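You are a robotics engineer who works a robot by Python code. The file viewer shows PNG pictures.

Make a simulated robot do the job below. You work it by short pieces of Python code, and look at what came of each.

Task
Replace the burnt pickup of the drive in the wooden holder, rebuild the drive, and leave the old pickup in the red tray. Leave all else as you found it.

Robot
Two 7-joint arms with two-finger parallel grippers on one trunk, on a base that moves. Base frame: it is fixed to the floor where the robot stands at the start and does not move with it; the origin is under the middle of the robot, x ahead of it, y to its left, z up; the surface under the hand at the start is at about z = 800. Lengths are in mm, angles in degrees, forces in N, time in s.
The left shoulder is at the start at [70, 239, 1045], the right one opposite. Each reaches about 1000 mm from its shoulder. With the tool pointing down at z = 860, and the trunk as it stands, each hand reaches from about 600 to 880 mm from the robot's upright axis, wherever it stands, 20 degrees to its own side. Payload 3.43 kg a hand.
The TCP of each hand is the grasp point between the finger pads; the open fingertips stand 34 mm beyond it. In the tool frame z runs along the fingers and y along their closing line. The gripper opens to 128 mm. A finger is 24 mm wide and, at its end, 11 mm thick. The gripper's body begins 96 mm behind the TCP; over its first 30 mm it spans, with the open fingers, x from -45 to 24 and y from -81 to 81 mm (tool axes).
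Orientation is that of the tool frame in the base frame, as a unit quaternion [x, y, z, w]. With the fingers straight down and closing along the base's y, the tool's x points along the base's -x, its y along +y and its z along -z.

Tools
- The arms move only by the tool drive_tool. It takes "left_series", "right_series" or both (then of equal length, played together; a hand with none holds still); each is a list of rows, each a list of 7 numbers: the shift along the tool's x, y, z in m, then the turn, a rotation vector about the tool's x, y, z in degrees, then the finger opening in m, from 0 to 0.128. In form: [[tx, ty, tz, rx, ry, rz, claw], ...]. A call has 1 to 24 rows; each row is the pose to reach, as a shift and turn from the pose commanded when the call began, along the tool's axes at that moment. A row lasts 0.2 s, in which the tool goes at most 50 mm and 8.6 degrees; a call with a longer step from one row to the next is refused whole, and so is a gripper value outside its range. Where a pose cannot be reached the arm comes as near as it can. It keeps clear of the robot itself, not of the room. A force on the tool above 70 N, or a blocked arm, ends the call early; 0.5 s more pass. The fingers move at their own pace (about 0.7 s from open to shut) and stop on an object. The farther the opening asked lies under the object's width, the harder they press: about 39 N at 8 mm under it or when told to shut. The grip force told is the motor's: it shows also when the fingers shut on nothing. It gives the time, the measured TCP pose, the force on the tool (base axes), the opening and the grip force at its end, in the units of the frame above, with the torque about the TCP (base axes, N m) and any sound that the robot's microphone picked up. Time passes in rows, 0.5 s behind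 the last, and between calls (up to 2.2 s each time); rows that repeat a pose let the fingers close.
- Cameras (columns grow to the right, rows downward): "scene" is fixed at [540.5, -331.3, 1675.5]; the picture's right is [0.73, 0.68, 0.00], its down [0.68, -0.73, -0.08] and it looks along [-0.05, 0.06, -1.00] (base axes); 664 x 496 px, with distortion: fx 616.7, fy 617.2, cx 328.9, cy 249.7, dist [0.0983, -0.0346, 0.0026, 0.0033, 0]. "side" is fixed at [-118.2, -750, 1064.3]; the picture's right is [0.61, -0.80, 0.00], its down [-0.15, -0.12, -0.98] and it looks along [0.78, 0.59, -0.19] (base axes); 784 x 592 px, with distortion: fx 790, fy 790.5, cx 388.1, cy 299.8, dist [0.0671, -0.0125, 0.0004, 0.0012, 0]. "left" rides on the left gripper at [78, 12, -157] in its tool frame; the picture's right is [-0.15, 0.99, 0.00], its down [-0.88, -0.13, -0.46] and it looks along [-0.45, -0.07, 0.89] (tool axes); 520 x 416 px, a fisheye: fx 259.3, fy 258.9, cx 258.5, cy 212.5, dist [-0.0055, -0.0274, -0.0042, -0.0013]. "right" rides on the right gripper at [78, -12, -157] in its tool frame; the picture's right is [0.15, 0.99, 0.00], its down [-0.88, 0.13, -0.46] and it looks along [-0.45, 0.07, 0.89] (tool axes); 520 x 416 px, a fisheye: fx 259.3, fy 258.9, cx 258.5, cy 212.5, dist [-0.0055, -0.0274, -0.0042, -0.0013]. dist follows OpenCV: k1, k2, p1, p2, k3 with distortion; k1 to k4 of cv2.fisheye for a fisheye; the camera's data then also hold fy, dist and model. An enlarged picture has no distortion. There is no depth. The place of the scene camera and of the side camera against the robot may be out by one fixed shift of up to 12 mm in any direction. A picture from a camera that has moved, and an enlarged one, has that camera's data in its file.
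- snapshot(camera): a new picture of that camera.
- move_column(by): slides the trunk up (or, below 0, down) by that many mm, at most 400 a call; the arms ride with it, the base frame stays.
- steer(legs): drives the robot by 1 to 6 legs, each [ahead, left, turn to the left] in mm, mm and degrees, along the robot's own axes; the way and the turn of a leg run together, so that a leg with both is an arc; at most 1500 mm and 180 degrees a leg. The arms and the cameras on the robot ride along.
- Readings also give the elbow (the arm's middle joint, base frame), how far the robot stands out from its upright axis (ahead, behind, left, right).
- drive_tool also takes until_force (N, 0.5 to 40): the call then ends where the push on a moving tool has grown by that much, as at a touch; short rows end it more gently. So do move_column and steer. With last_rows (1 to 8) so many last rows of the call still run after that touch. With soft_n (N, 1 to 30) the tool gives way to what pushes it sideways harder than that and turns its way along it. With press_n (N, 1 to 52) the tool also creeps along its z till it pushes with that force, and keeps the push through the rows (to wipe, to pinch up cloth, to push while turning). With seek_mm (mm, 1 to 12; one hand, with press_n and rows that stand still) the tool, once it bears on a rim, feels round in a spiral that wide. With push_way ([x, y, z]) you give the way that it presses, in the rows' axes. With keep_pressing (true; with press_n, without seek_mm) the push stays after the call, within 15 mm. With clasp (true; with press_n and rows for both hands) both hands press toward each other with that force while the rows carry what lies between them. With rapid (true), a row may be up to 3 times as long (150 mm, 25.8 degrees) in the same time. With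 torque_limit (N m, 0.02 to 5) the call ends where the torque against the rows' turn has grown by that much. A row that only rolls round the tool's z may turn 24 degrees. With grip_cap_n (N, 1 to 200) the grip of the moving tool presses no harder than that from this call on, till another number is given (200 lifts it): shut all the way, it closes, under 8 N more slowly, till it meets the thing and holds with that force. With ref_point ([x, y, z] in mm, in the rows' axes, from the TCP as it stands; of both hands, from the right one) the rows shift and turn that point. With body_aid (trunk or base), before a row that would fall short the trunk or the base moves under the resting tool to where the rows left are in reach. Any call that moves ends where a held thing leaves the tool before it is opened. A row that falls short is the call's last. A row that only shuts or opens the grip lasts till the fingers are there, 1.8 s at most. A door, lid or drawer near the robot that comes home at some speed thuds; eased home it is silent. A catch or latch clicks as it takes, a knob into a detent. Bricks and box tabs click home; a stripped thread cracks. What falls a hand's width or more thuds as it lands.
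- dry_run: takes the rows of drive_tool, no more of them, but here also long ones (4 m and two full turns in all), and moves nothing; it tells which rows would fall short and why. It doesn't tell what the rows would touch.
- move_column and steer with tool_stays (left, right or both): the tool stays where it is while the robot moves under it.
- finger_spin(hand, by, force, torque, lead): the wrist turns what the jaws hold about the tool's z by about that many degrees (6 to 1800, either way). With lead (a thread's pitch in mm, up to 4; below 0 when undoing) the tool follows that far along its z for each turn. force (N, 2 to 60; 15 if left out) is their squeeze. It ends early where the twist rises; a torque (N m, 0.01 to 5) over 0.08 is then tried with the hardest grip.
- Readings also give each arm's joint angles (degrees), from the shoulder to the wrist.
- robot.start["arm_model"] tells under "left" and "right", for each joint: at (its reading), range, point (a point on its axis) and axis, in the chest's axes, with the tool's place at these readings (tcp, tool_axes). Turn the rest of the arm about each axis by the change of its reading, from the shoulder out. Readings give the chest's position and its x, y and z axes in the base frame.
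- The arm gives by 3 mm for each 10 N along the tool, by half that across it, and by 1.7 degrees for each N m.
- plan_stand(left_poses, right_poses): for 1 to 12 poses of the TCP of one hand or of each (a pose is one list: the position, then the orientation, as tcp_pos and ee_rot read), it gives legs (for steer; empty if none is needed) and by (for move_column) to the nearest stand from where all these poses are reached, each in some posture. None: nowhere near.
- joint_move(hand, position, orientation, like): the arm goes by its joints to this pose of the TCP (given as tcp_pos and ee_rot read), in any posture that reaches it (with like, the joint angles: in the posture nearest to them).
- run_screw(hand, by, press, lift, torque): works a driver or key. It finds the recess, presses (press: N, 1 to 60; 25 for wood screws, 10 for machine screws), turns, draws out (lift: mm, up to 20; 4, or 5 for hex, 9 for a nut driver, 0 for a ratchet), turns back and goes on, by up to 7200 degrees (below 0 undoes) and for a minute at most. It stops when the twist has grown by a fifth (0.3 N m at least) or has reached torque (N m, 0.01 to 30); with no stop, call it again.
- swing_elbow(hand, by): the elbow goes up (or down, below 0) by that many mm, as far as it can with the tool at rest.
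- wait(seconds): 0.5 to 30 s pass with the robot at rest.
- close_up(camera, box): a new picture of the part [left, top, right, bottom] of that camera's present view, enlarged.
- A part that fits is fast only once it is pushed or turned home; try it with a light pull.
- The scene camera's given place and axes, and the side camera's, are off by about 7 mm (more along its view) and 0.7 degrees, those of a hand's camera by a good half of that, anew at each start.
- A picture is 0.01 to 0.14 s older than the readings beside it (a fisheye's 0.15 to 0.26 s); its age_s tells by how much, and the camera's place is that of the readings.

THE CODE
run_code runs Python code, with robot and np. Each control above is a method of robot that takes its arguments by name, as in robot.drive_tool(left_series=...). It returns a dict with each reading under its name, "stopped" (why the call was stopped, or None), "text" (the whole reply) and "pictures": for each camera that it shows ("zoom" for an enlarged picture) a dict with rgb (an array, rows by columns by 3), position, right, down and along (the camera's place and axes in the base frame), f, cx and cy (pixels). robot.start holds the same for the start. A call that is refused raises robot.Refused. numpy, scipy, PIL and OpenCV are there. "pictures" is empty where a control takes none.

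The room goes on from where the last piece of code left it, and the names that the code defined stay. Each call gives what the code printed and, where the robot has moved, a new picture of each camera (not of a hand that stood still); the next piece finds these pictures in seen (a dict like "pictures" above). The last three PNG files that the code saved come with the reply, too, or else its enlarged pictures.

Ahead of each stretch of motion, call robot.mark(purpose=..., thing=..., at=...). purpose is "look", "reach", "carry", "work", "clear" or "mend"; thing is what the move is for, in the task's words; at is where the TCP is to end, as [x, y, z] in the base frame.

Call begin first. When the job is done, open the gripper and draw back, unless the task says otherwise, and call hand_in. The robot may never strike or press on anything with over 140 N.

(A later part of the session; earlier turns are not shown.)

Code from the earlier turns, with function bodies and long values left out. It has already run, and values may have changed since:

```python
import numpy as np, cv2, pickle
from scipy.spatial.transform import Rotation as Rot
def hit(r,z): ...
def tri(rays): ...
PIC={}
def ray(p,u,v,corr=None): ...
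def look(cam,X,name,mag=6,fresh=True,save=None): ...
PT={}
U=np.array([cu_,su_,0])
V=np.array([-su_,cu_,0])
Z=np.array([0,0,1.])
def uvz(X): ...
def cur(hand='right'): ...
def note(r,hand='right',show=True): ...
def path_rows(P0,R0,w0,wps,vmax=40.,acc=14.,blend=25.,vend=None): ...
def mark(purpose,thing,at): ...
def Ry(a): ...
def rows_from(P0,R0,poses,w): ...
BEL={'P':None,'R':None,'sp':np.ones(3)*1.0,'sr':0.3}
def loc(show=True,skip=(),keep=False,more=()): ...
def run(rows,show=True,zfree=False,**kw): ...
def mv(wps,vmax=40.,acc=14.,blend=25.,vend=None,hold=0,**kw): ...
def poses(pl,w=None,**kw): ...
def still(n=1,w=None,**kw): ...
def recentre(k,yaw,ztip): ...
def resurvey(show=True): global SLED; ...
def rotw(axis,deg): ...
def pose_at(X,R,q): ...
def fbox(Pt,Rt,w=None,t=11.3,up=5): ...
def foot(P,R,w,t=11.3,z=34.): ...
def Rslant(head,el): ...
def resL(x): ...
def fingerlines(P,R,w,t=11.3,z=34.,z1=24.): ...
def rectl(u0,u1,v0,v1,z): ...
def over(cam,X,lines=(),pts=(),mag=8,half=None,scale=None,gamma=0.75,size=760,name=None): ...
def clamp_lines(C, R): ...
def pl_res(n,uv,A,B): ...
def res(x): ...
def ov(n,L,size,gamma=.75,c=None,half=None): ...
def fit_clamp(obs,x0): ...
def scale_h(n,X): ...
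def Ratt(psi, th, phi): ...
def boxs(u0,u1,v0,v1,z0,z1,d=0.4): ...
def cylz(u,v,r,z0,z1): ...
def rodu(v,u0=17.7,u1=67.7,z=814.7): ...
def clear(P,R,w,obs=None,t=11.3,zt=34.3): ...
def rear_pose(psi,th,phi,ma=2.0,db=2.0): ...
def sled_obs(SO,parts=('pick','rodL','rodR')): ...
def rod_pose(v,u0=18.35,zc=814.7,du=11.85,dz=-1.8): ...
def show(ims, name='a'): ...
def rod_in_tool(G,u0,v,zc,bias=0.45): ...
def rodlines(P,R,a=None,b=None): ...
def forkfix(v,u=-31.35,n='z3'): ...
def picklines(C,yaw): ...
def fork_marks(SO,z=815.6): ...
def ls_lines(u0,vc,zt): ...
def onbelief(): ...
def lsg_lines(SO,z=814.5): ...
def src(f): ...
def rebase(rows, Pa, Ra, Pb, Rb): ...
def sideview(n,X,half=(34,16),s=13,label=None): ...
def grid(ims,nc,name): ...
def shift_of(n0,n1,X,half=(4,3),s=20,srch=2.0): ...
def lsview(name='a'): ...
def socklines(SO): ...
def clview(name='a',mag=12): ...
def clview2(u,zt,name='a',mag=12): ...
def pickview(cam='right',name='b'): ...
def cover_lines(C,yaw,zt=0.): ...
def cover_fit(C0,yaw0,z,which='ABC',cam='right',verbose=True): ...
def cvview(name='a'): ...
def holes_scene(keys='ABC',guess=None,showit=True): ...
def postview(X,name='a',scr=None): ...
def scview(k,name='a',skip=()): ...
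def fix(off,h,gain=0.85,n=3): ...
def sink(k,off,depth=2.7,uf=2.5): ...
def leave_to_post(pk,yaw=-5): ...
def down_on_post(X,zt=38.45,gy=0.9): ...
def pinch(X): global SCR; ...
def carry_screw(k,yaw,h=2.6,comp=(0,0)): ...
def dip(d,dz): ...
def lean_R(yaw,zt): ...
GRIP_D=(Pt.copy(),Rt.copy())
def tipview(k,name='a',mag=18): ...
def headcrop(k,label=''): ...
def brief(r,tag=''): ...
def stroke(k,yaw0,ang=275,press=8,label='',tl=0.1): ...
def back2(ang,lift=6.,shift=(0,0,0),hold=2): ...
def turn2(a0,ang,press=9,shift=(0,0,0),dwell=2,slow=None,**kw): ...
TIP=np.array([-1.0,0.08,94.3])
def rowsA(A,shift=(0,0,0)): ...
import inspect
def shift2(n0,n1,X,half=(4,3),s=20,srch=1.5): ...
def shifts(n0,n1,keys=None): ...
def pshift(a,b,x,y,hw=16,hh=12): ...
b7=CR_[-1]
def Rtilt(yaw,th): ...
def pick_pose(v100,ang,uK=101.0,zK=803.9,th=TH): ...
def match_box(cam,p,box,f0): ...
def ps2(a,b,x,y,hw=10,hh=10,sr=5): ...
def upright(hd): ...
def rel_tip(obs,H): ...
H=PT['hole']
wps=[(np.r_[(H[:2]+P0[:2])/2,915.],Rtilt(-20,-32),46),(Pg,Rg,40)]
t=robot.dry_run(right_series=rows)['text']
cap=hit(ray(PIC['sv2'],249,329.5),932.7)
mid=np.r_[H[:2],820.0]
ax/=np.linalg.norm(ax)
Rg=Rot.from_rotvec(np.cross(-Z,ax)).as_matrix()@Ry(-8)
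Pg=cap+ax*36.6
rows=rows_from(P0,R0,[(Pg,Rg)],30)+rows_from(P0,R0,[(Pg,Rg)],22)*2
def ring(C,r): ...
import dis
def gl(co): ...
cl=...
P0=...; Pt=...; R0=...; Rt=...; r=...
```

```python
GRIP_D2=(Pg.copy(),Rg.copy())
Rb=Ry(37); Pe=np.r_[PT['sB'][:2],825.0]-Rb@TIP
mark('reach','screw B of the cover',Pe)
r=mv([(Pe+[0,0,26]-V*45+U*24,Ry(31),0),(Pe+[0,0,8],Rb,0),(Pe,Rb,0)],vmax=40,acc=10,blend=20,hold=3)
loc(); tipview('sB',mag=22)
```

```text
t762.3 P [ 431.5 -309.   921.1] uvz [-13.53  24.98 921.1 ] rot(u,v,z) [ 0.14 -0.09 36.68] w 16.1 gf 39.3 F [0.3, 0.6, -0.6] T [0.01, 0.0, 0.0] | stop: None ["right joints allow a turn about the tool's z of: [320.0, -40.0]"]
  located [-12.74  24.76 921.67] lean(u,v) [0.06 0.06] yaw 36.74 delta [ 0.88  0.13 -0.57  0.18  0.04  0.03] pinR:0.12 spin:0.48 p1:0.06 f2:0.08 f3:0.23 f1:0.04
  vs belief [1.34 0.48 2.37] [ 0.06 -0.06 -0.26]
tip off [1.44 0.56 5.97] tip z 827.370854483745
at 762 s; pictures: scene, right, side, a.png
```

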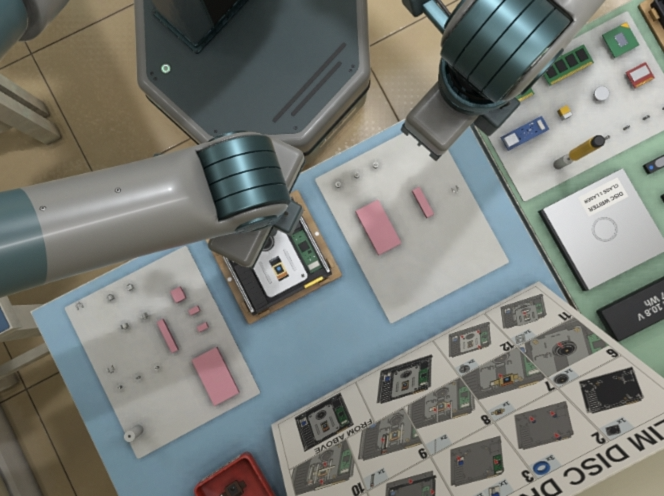

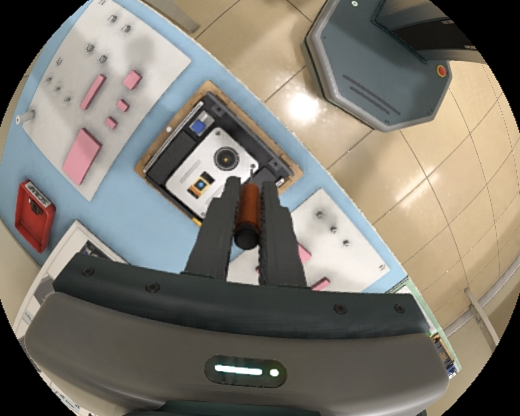

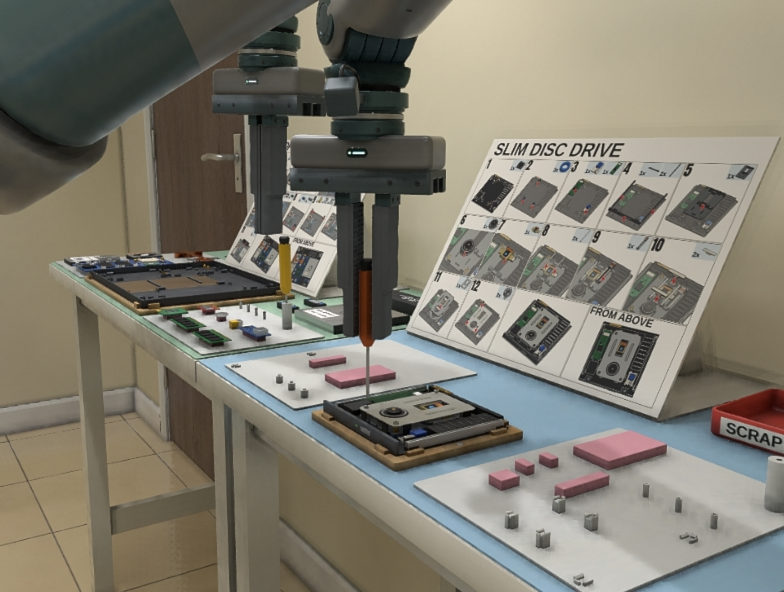

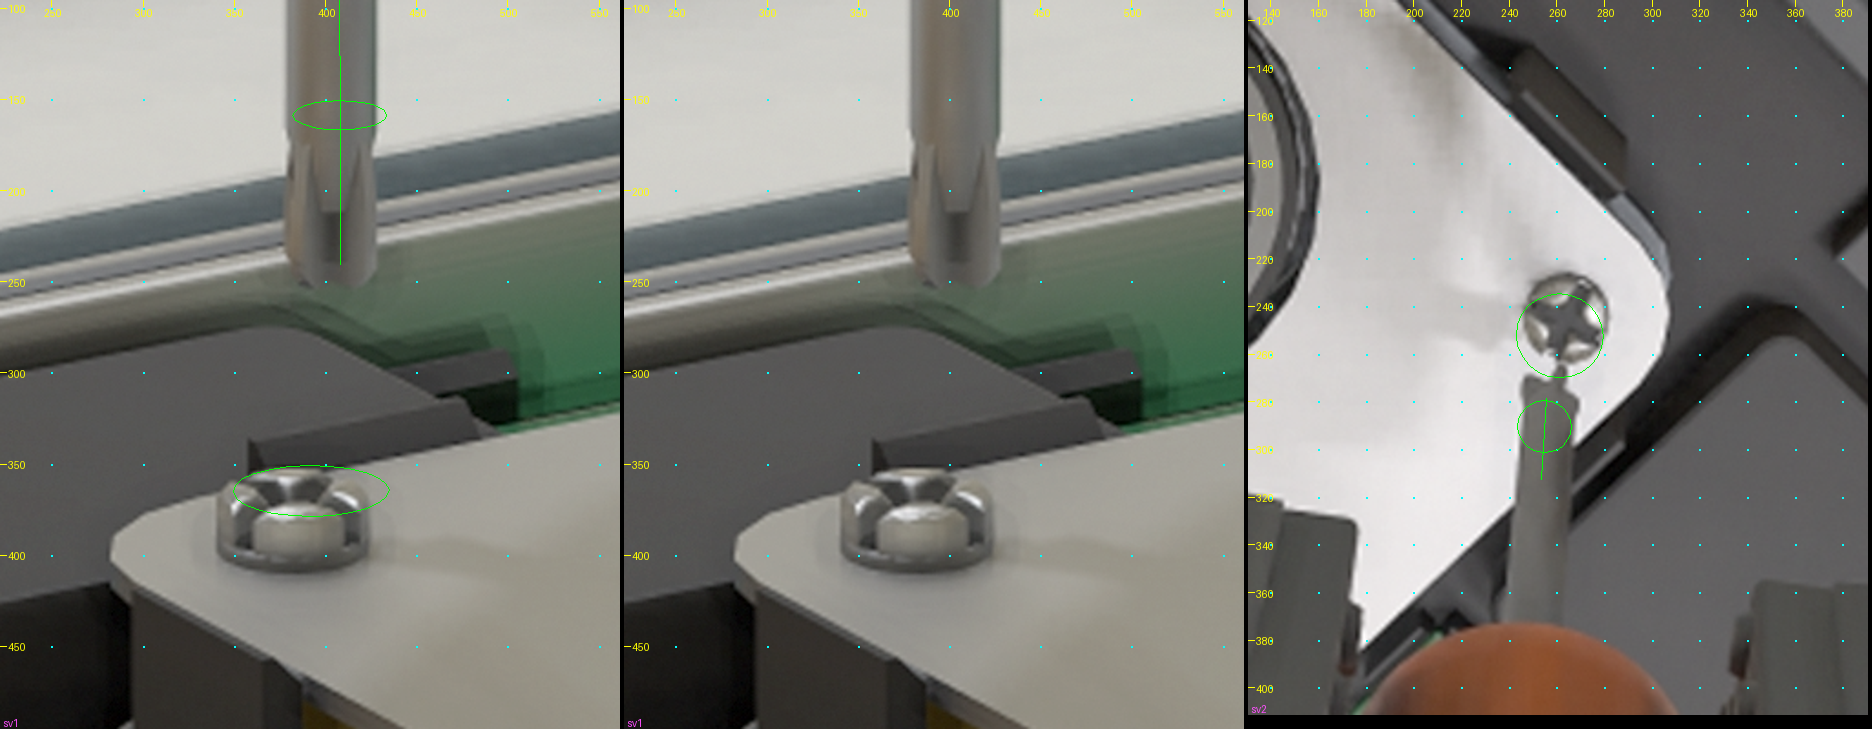

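```python
S_,e=tri([ray(PIC['sv1'],382,364),ray(PIC['sv2'],264.2,245)]); T_,e2=tri([ray(PIC['sv1'],402.5,249),ray(PIC['sv2'],257,274.5)])
print(uvz(S_),e,uvz(T_),e2,'off',uvz(T_)-uvz(S_))
Pt,Rt=BEL['P'].copy(),BEL['R'].copy(); print('TIP now',Rt.T@(T_-Pt))
TIP=Rt.T@(T_-Pt); TIP[2]=94.3; RP=[float(x) for x in TIP]
PT['sB']=np.r_[S_[:2],821.4]
Pe=np.r_[S_[:2],822.2]-Rt@TIP
r=poses([(Pt+(Pe-Pt)*k,Rt) for k in (0.6,1,1,1)],w=0)
loc(); tipview('sB',mag=22)
```

```text
[-14.41  24.4  820.59] [0.048108241223690576, 0.04810824122354431] [-12.36  25.32 827.  ] [0.020722892539655542, 0.02072289253956077] off [2.05 0.93 6.4 ]
TIP now [-0.51  0.21 94.67]
t763.1 P [ 428.7 -310.2  917. ] uvz [-15.75  22.89 917.  ] rot(u,v,z) [ 0.16 -0.21 36.68] w 16.1 gf 39.1 F [0.0, -0.6, -0.5] T [0.0, 0.03, 0.0] | stop: None ["right joints allow a turn about the tool's z of: [320.0, -40.0]"]
  located [-14.84  23.72 916.65] lean(u,v) [ 0.09 -0.02] yaw 36.74 delta [ 0.16  0.62 -1.65  0.13 -0.07  0.12] pinR:0.16 spin:0.46 p1:0.08 f2:0.07 f3:0.24 f1:0.04
  vs belief [-0.05 -0.11  0.15] [-0.07 -0.04  0.  ]
tip off [ 0.01 -0.23  0.95] tip z 822.348677646519
at 763 s; pictures: scene, right, side, a.png
```

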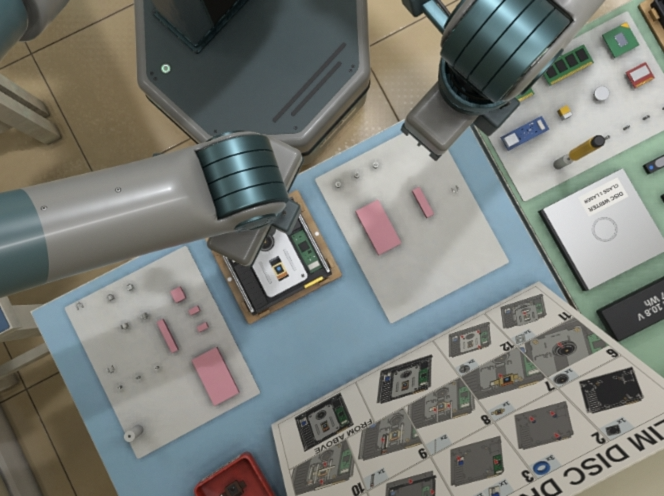

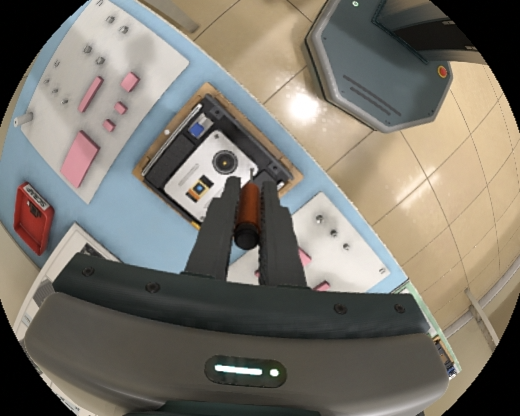

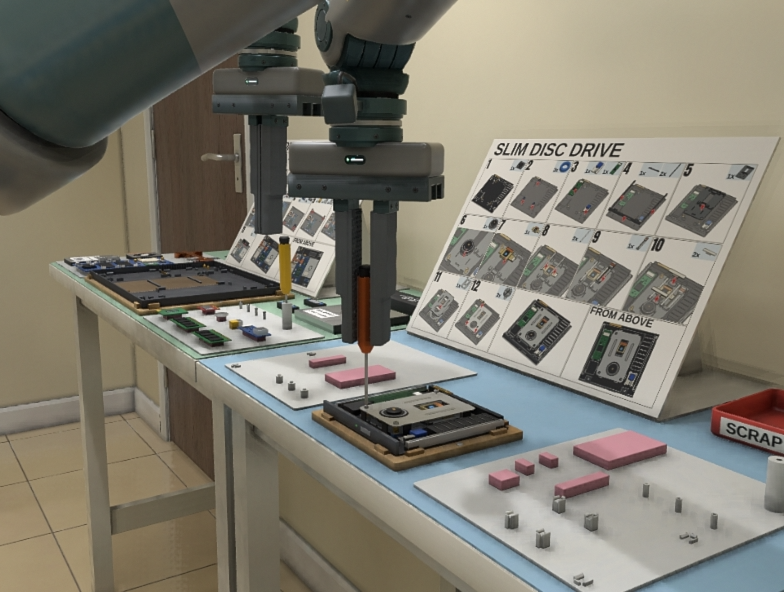

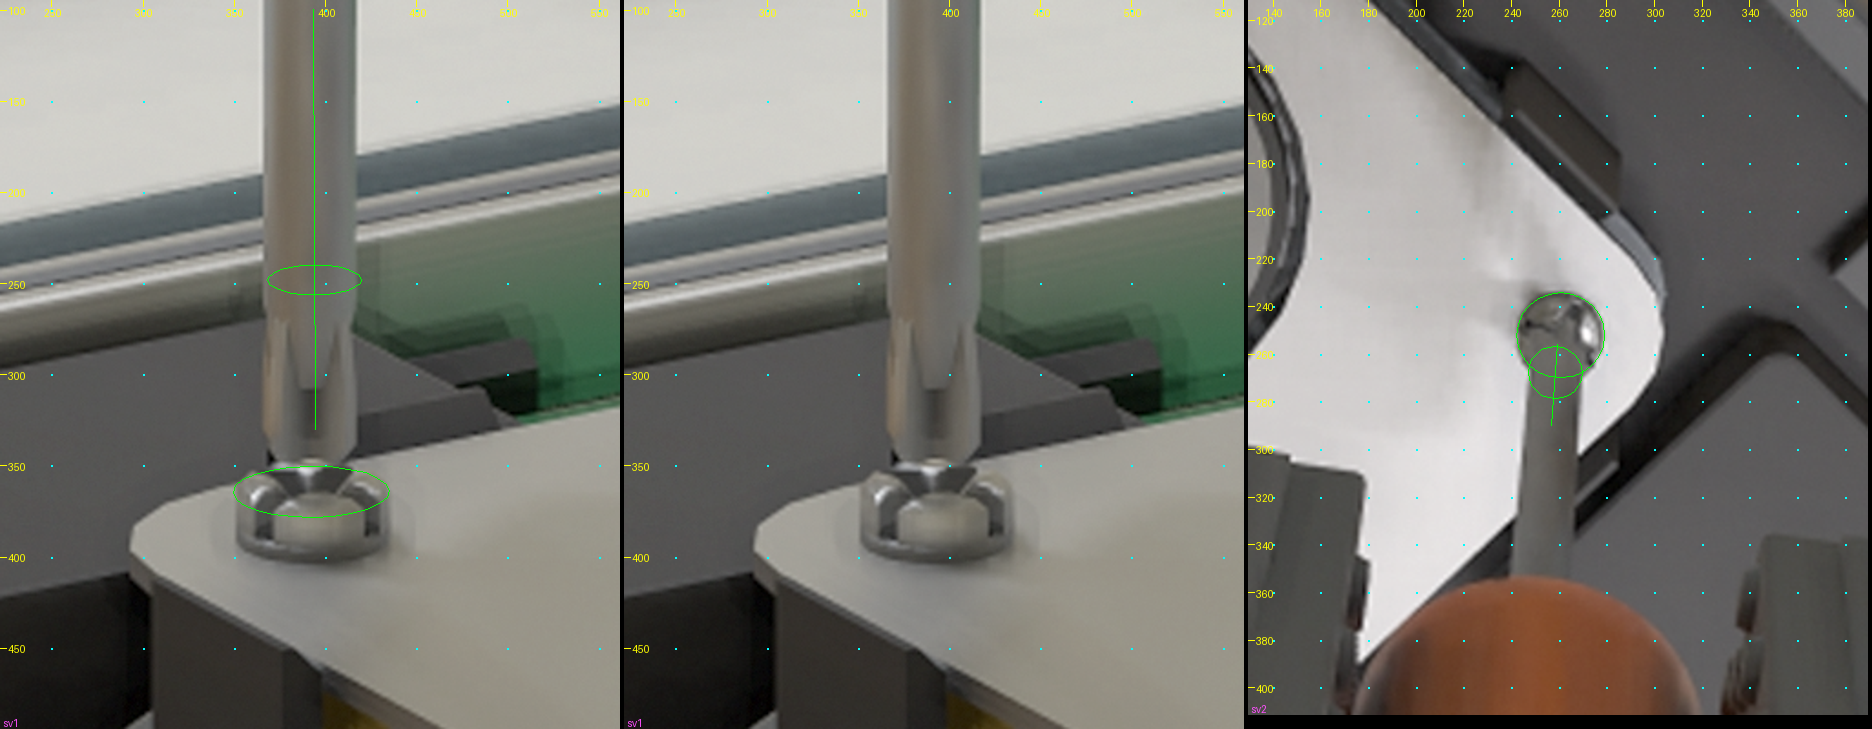

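```python
mark('work','screw B of the cover',BEL['P']-[0,0,3])
CR_=[b7]
A=[0,0,0,4,8,12,16,20,23,23]
r=robot.drive_tool(right_series=rowsA(A),press_n=12,ref_point=RP,torque_limit=0.17); note(r,show=False); brief(r,'B8'); headcrop('sB','B8')
show(CR_[-4:],'a')
```

```text
B8 t765.3 z 915.2 yaw 14 F [0.1, 0.3, 12.5] T [-0.02, 0.02, 0.08] w 16.1 stop: None ["right joints allow a turn about the tool's z of: [300.0, -60.0]"]
at 765 s; pictures: scene, right, side, a.png
```

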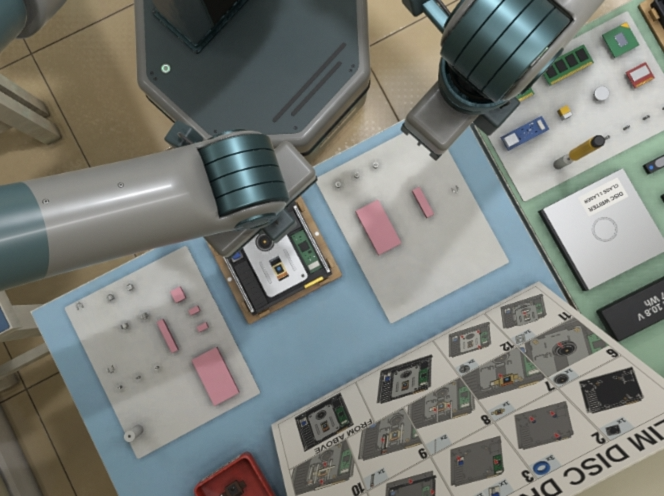

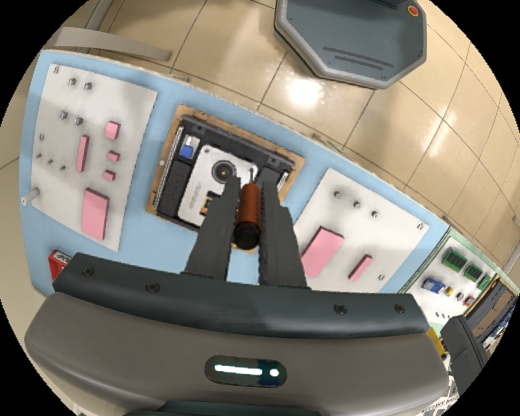

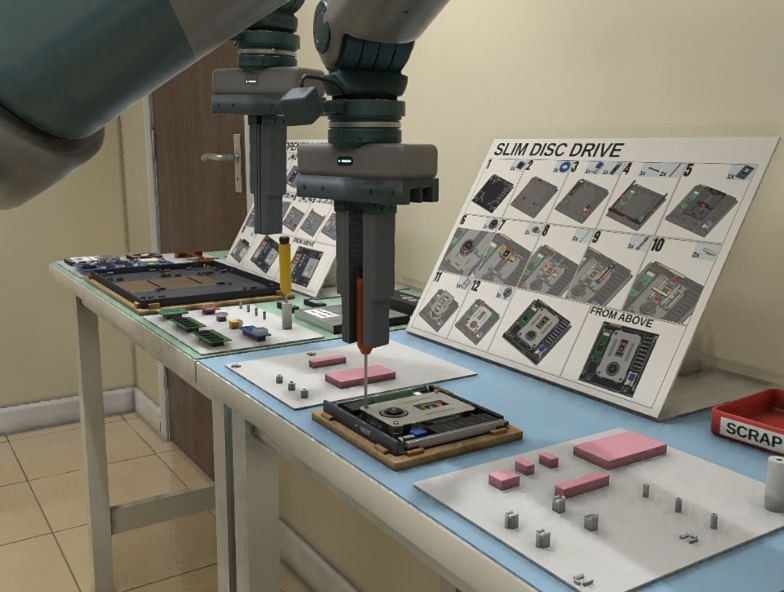

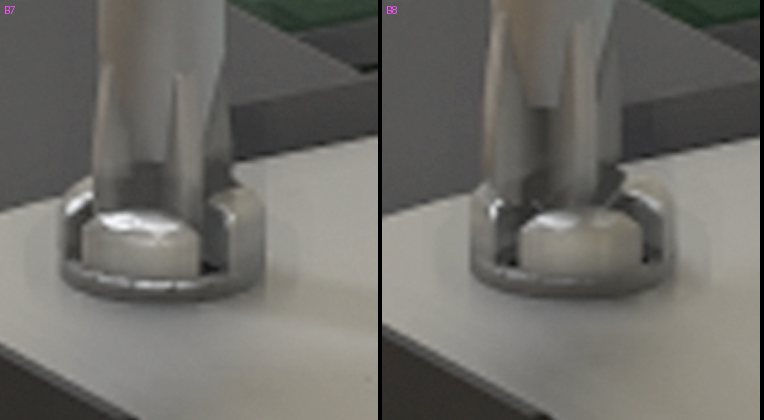

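```python
mark('mend','screw B of the cover',cur()[0])
rows=[[0,0,-0.0045,0,0,0,0],[0,0,-0.0048,0,0,-12,0]]+[[0,0,-0.0048,0,0,-23,0]]*3
r=robot.drive_tool(right_series=rows,ref_point=RP); note(r,show=False); brief(r)
d=recentre('sB',37,822); tipview('sB','a',mag=22)
```

```text
t767.1 z 916.0 yaw 37 F [0.3, 0.9, 2.0] T [0.01, 0.03, -0.03] w 16.1 stop: None ["right joints allow a turn about the tool's z of: [320.0, -40.0]"]
   tip off [-0.82 -0.87] z 821.1 yaw 37.0
tip off [-0.82 -0.87 -0.29] tip z 821.112247530912
at 767 s; pictures: scene, right, side, a.png
```

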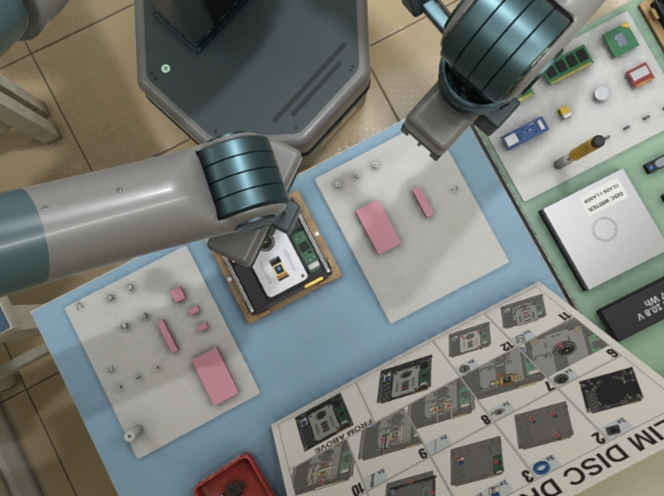

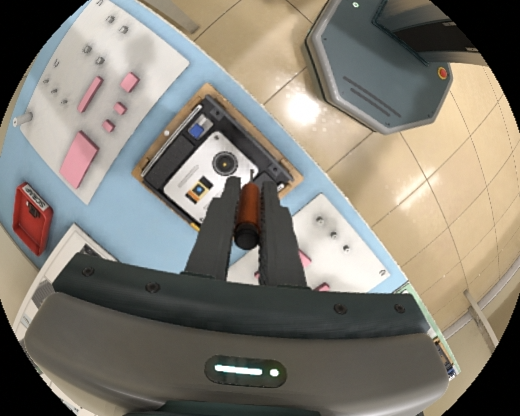

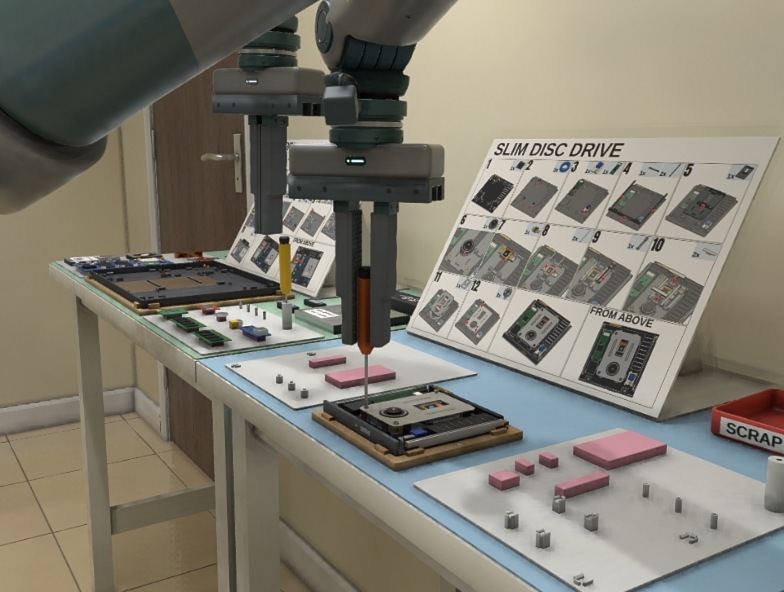

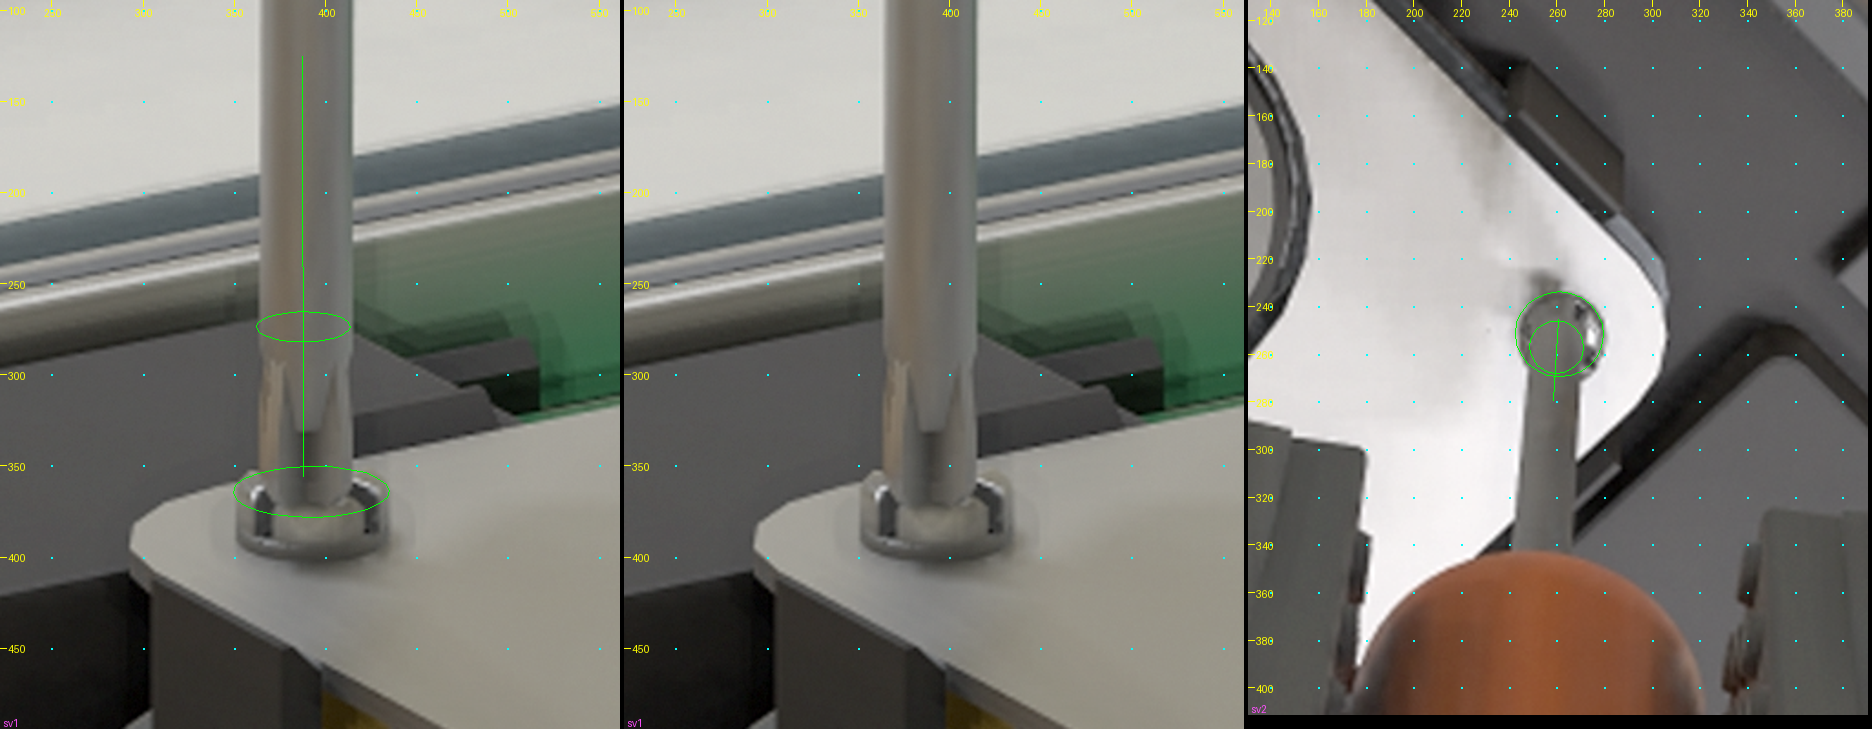

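```python
sh=U*0.95+V*0.95; s_=cur()[1].T@sh/1000
rows=[[0,0,-0.0012,0,0,0,0],[float(s_[0]),float(s_[1]),-0.0012,0,0,0,0],[float(s_[0]),float(s_[1]),-0.0006,0,0,0,0]]
r=robot.drive_tool(right_series=rows,ref_point=RP); note(r,show=False); brief(r)
d=recentre('sB',37,821.5)
r=robot.drive_tool(right_series=rowsA([0,0,-3,2,-2,0],shift=d*0.6 if np.linalg.norm(d)>0.3 else d*0),press_n=9,ref_point=RP); note(r,show=False); brief(r); headcrop('sB','B9')
d=recentre('sB',37,819.5); tipview('sB','a',mag=22)
```

```text
t767.8 z 916.6 yaw 37 F [0.3, 0.2, 0.0] T [-0.03, -0.01, 0.0] w 16.1 stop: None ["right joints allow a turn about the tool's z of: [320.0, -40.0]"]
   tip off [0.5  0.27] z 821.6 yaw 37.0
 t769.4 z 915.3 yaw 37 F [0.7, 0.4, 7.4] T [-0.04, -0.1, 0.02] w 16.1 stop: None ["right joints allow a turn about the tool's z of: [320.0, -40.0]"]
   tip off [1.35 1.24] z 820.4 yaw 37.6
tip off [ 1.35  1.24 -1.03] tip z 820.3675409524333
at 769 s; pictures: scene, side, a.png
```

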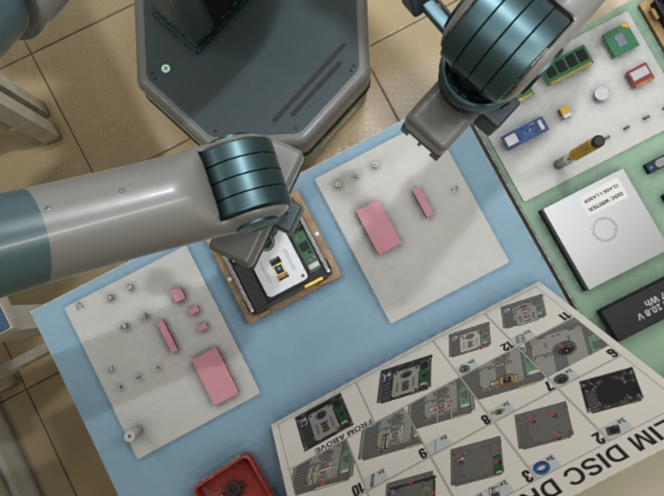

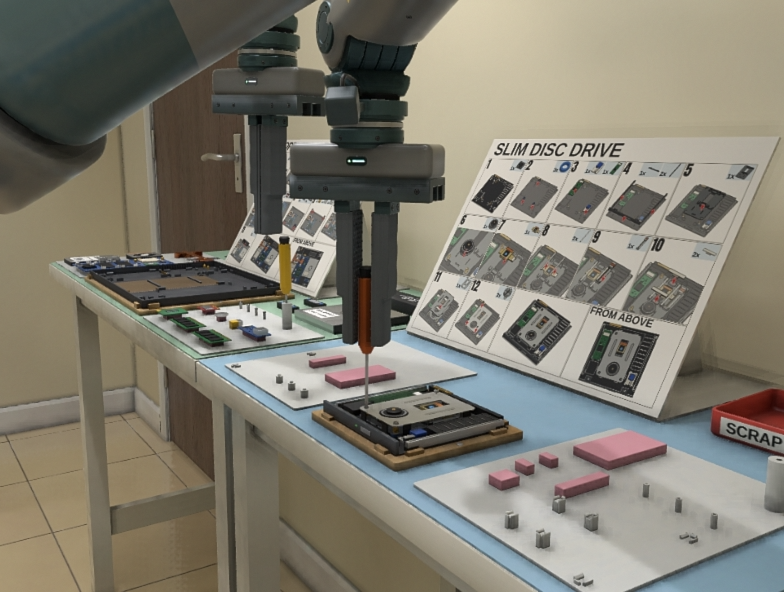

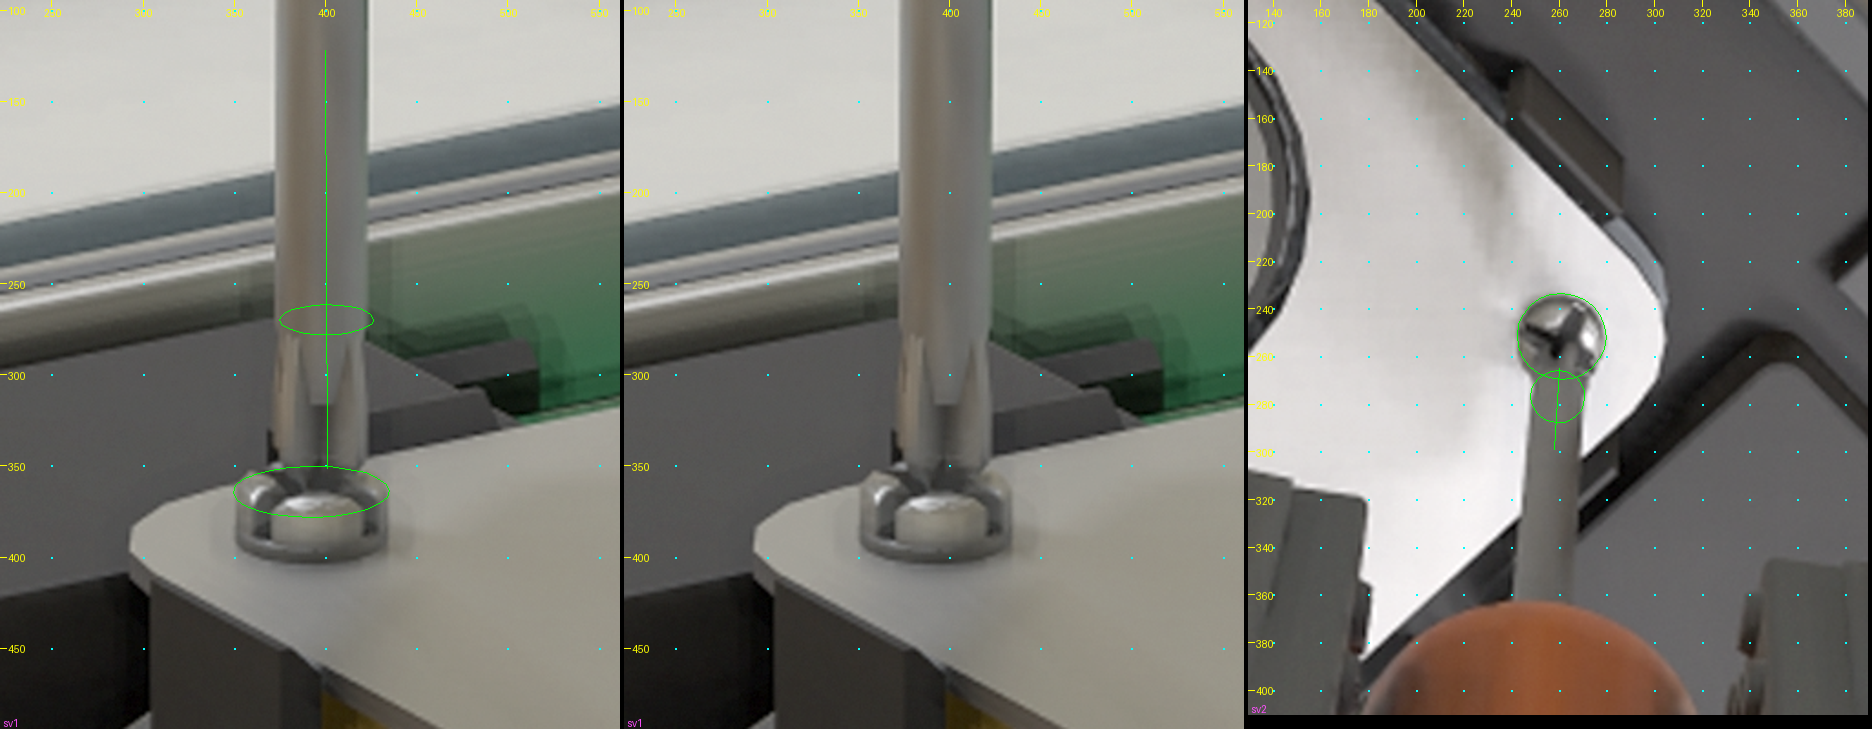

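```python
dirn=-(U*1.35+V*1.24); s_=cur()[1].T@dirn/1000
rows=[[float(s_[0]*k),float(s_[1]*k),0,0,0,0,0] for k in (0,0.25,0.5,0.7,0.85,1.0,1.0)]
r=robot.drive_tool(right_series=rows,press_n=3,ref_point=RP); note(r,show=False); brief(r); headcrop('sB','B10')
d=recentre('sB',37,819.5); tipview('sB','a',mag=22)
```

```text
t771.0 z 913.8 yaw 37 F [1.6, 0.2, -0.2] T [0.02, -0.17, -0.01] w 16.1 stop: None ["right joints allow a turn about the tool's z of: [320.0, -40.0]"]
   tip off [0.17 0.22] z 819.8 yaw 37.2
tip off [ 0.17  0.22 -1.6 ] tip z 819.8019144597492
at 771 s; pictures: scene, side, a.png
```

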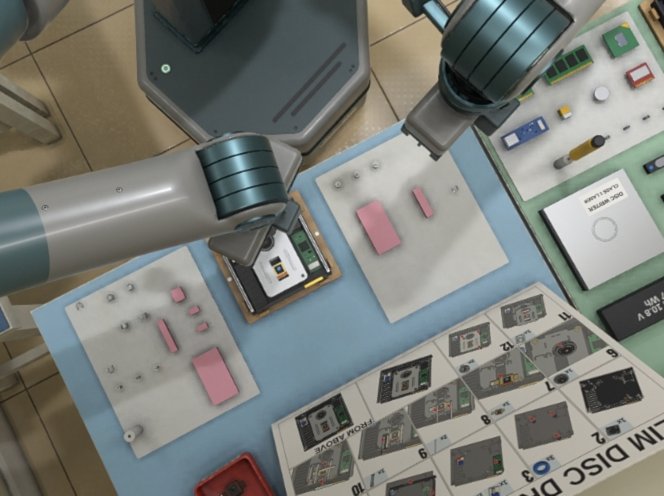

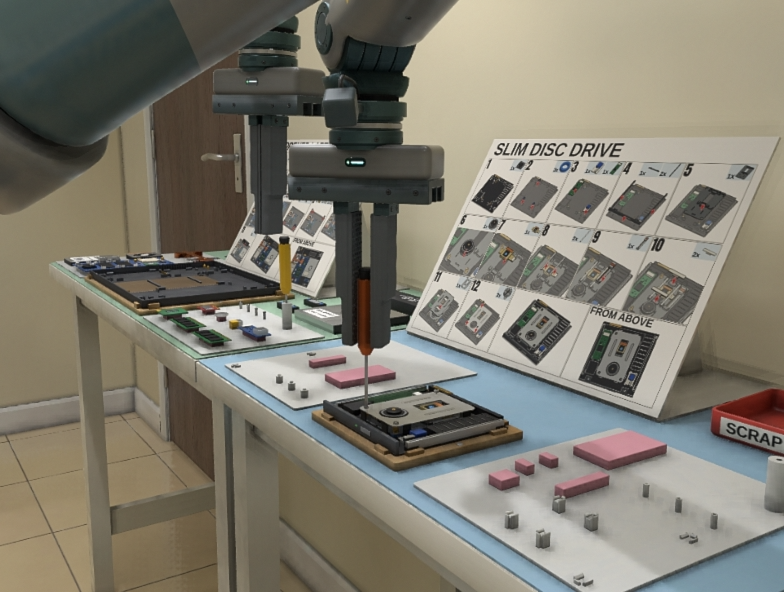

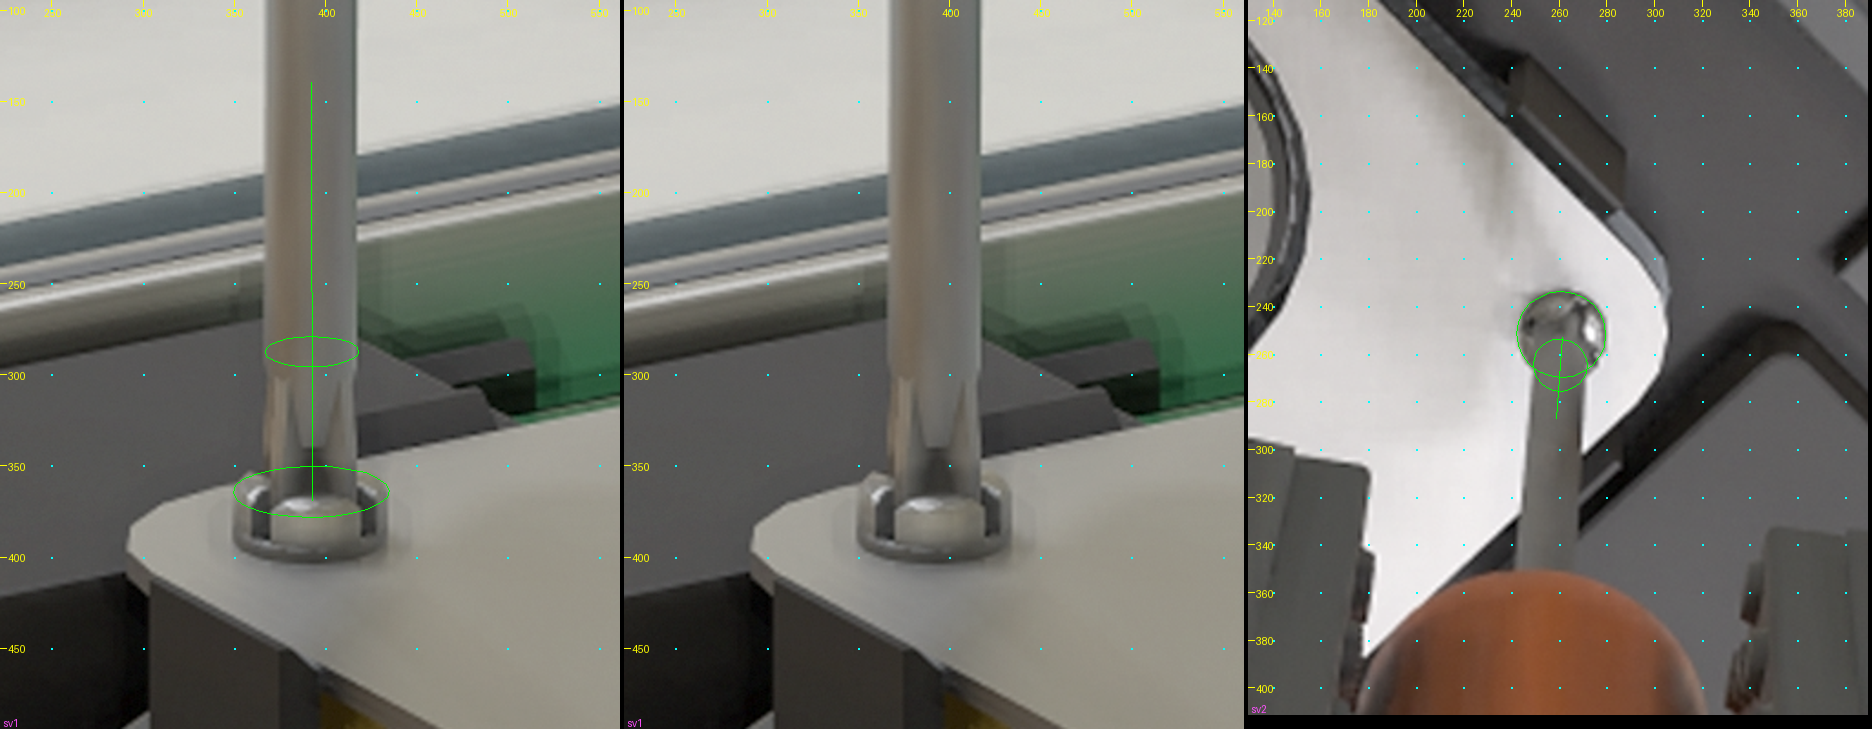

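```python
mark('work','screw B of the cover',cur()[0])
A=[0,0,0,4,8,12,16,20,24,24]
r=robot.drive_tool(right_series=rowsA(A,shift=(0.5,0.05,0)),press_n=12,ref_point=RP,torque_limit=0.17); note(r,show=False); brief(r,'B11'); headcrop('sB','B11')
show([b7]+CR_[-2:],'a')
```

```text
B11 t773.3 z 913.4 yaw 21 F [0.0, 0.1, 1.1] T [-0.01, -0.02, -0.01] w 16.1 stop: stopped in row 8 (right hand): the torque grew by the amount asked; the commanded pose is now the measured one ["right joints allow a turn about the tool's z of: [300.0, -50.0]"]
at 773 s; pictures: scene, right, side, a.png
```

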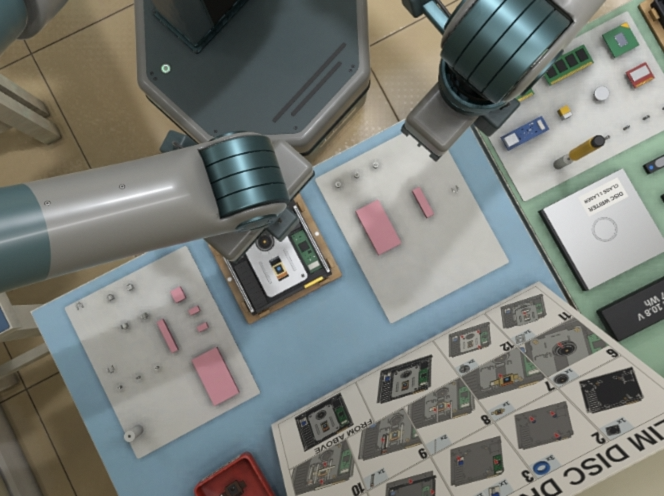

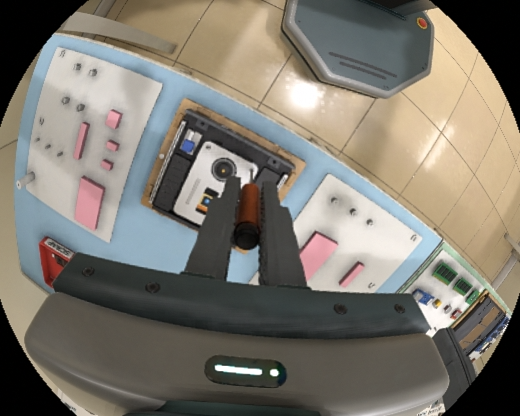

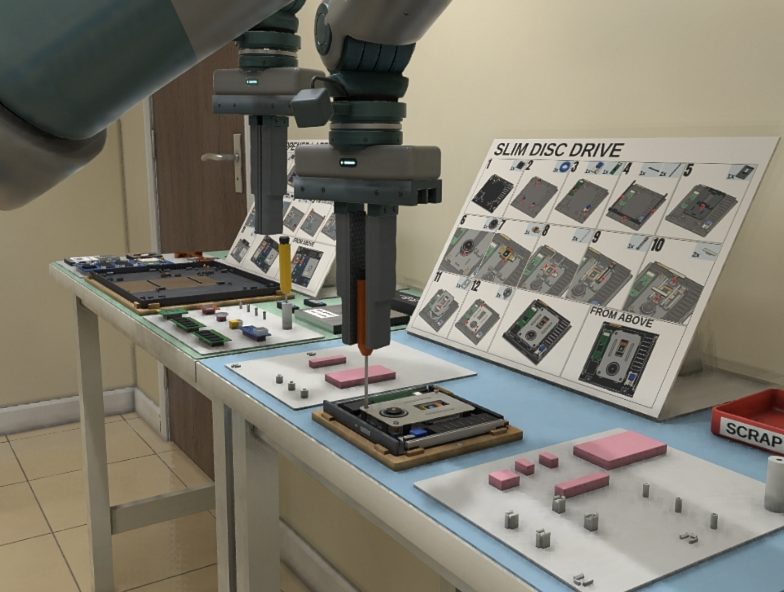

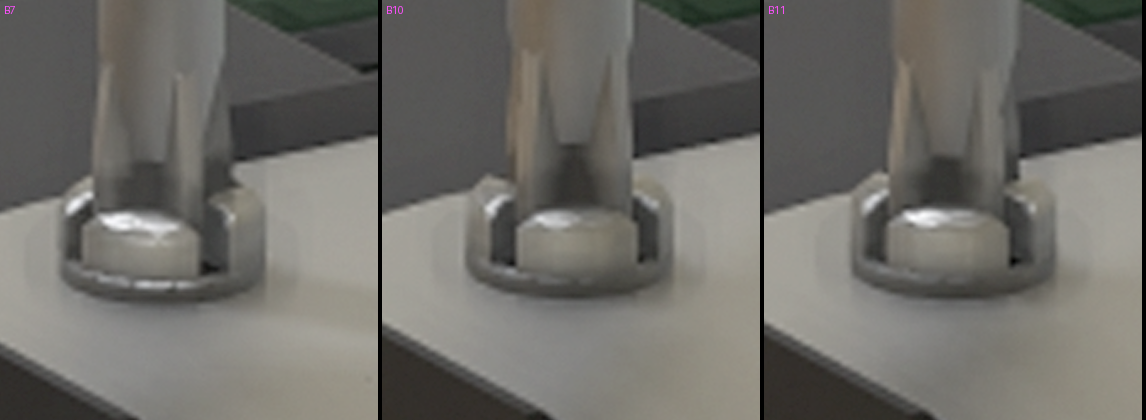

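```python
mark('clear','screw B of the cover',cur()[0]+[0,0,10])
rows=[[0,0,-z/1000,0,0,-1.0,0] for z in (1.0,2.5,4.5,7,9.5,10,10)]
r=robot.drive_tool(right_series=rows,ref_point=RP,until_force=4); note(r,show=False); brief(r)
d=recentre('sB',22,829)
look('side',PT['sB']+4*Z,'sv1',14)
# where screw C stands now, from the scene and side cameras
look('side',PT['sC'],'sv3',22); look('right',PT['sC'],'sv2',14)
show([ov('sv1',[],600),ov('sv3',[ring(PT['sC'],2.5)],600),ov('sv2',[ring(PT['sC'],2.5)],600)],'a')
```

```text
t775.6 z 923.2 yaw 22 F [0.0, -1.4, 0.4] T [-0.02, 0.04, 0.04] w 16.1 stop: None ["right joints allow a turn about the tool's z of: [310.0, -50.0]"]
   tip off [0.67 0.41] z 828.5 yaw 22.1
at 776 s; pictures: scene, right, side, a.png
```

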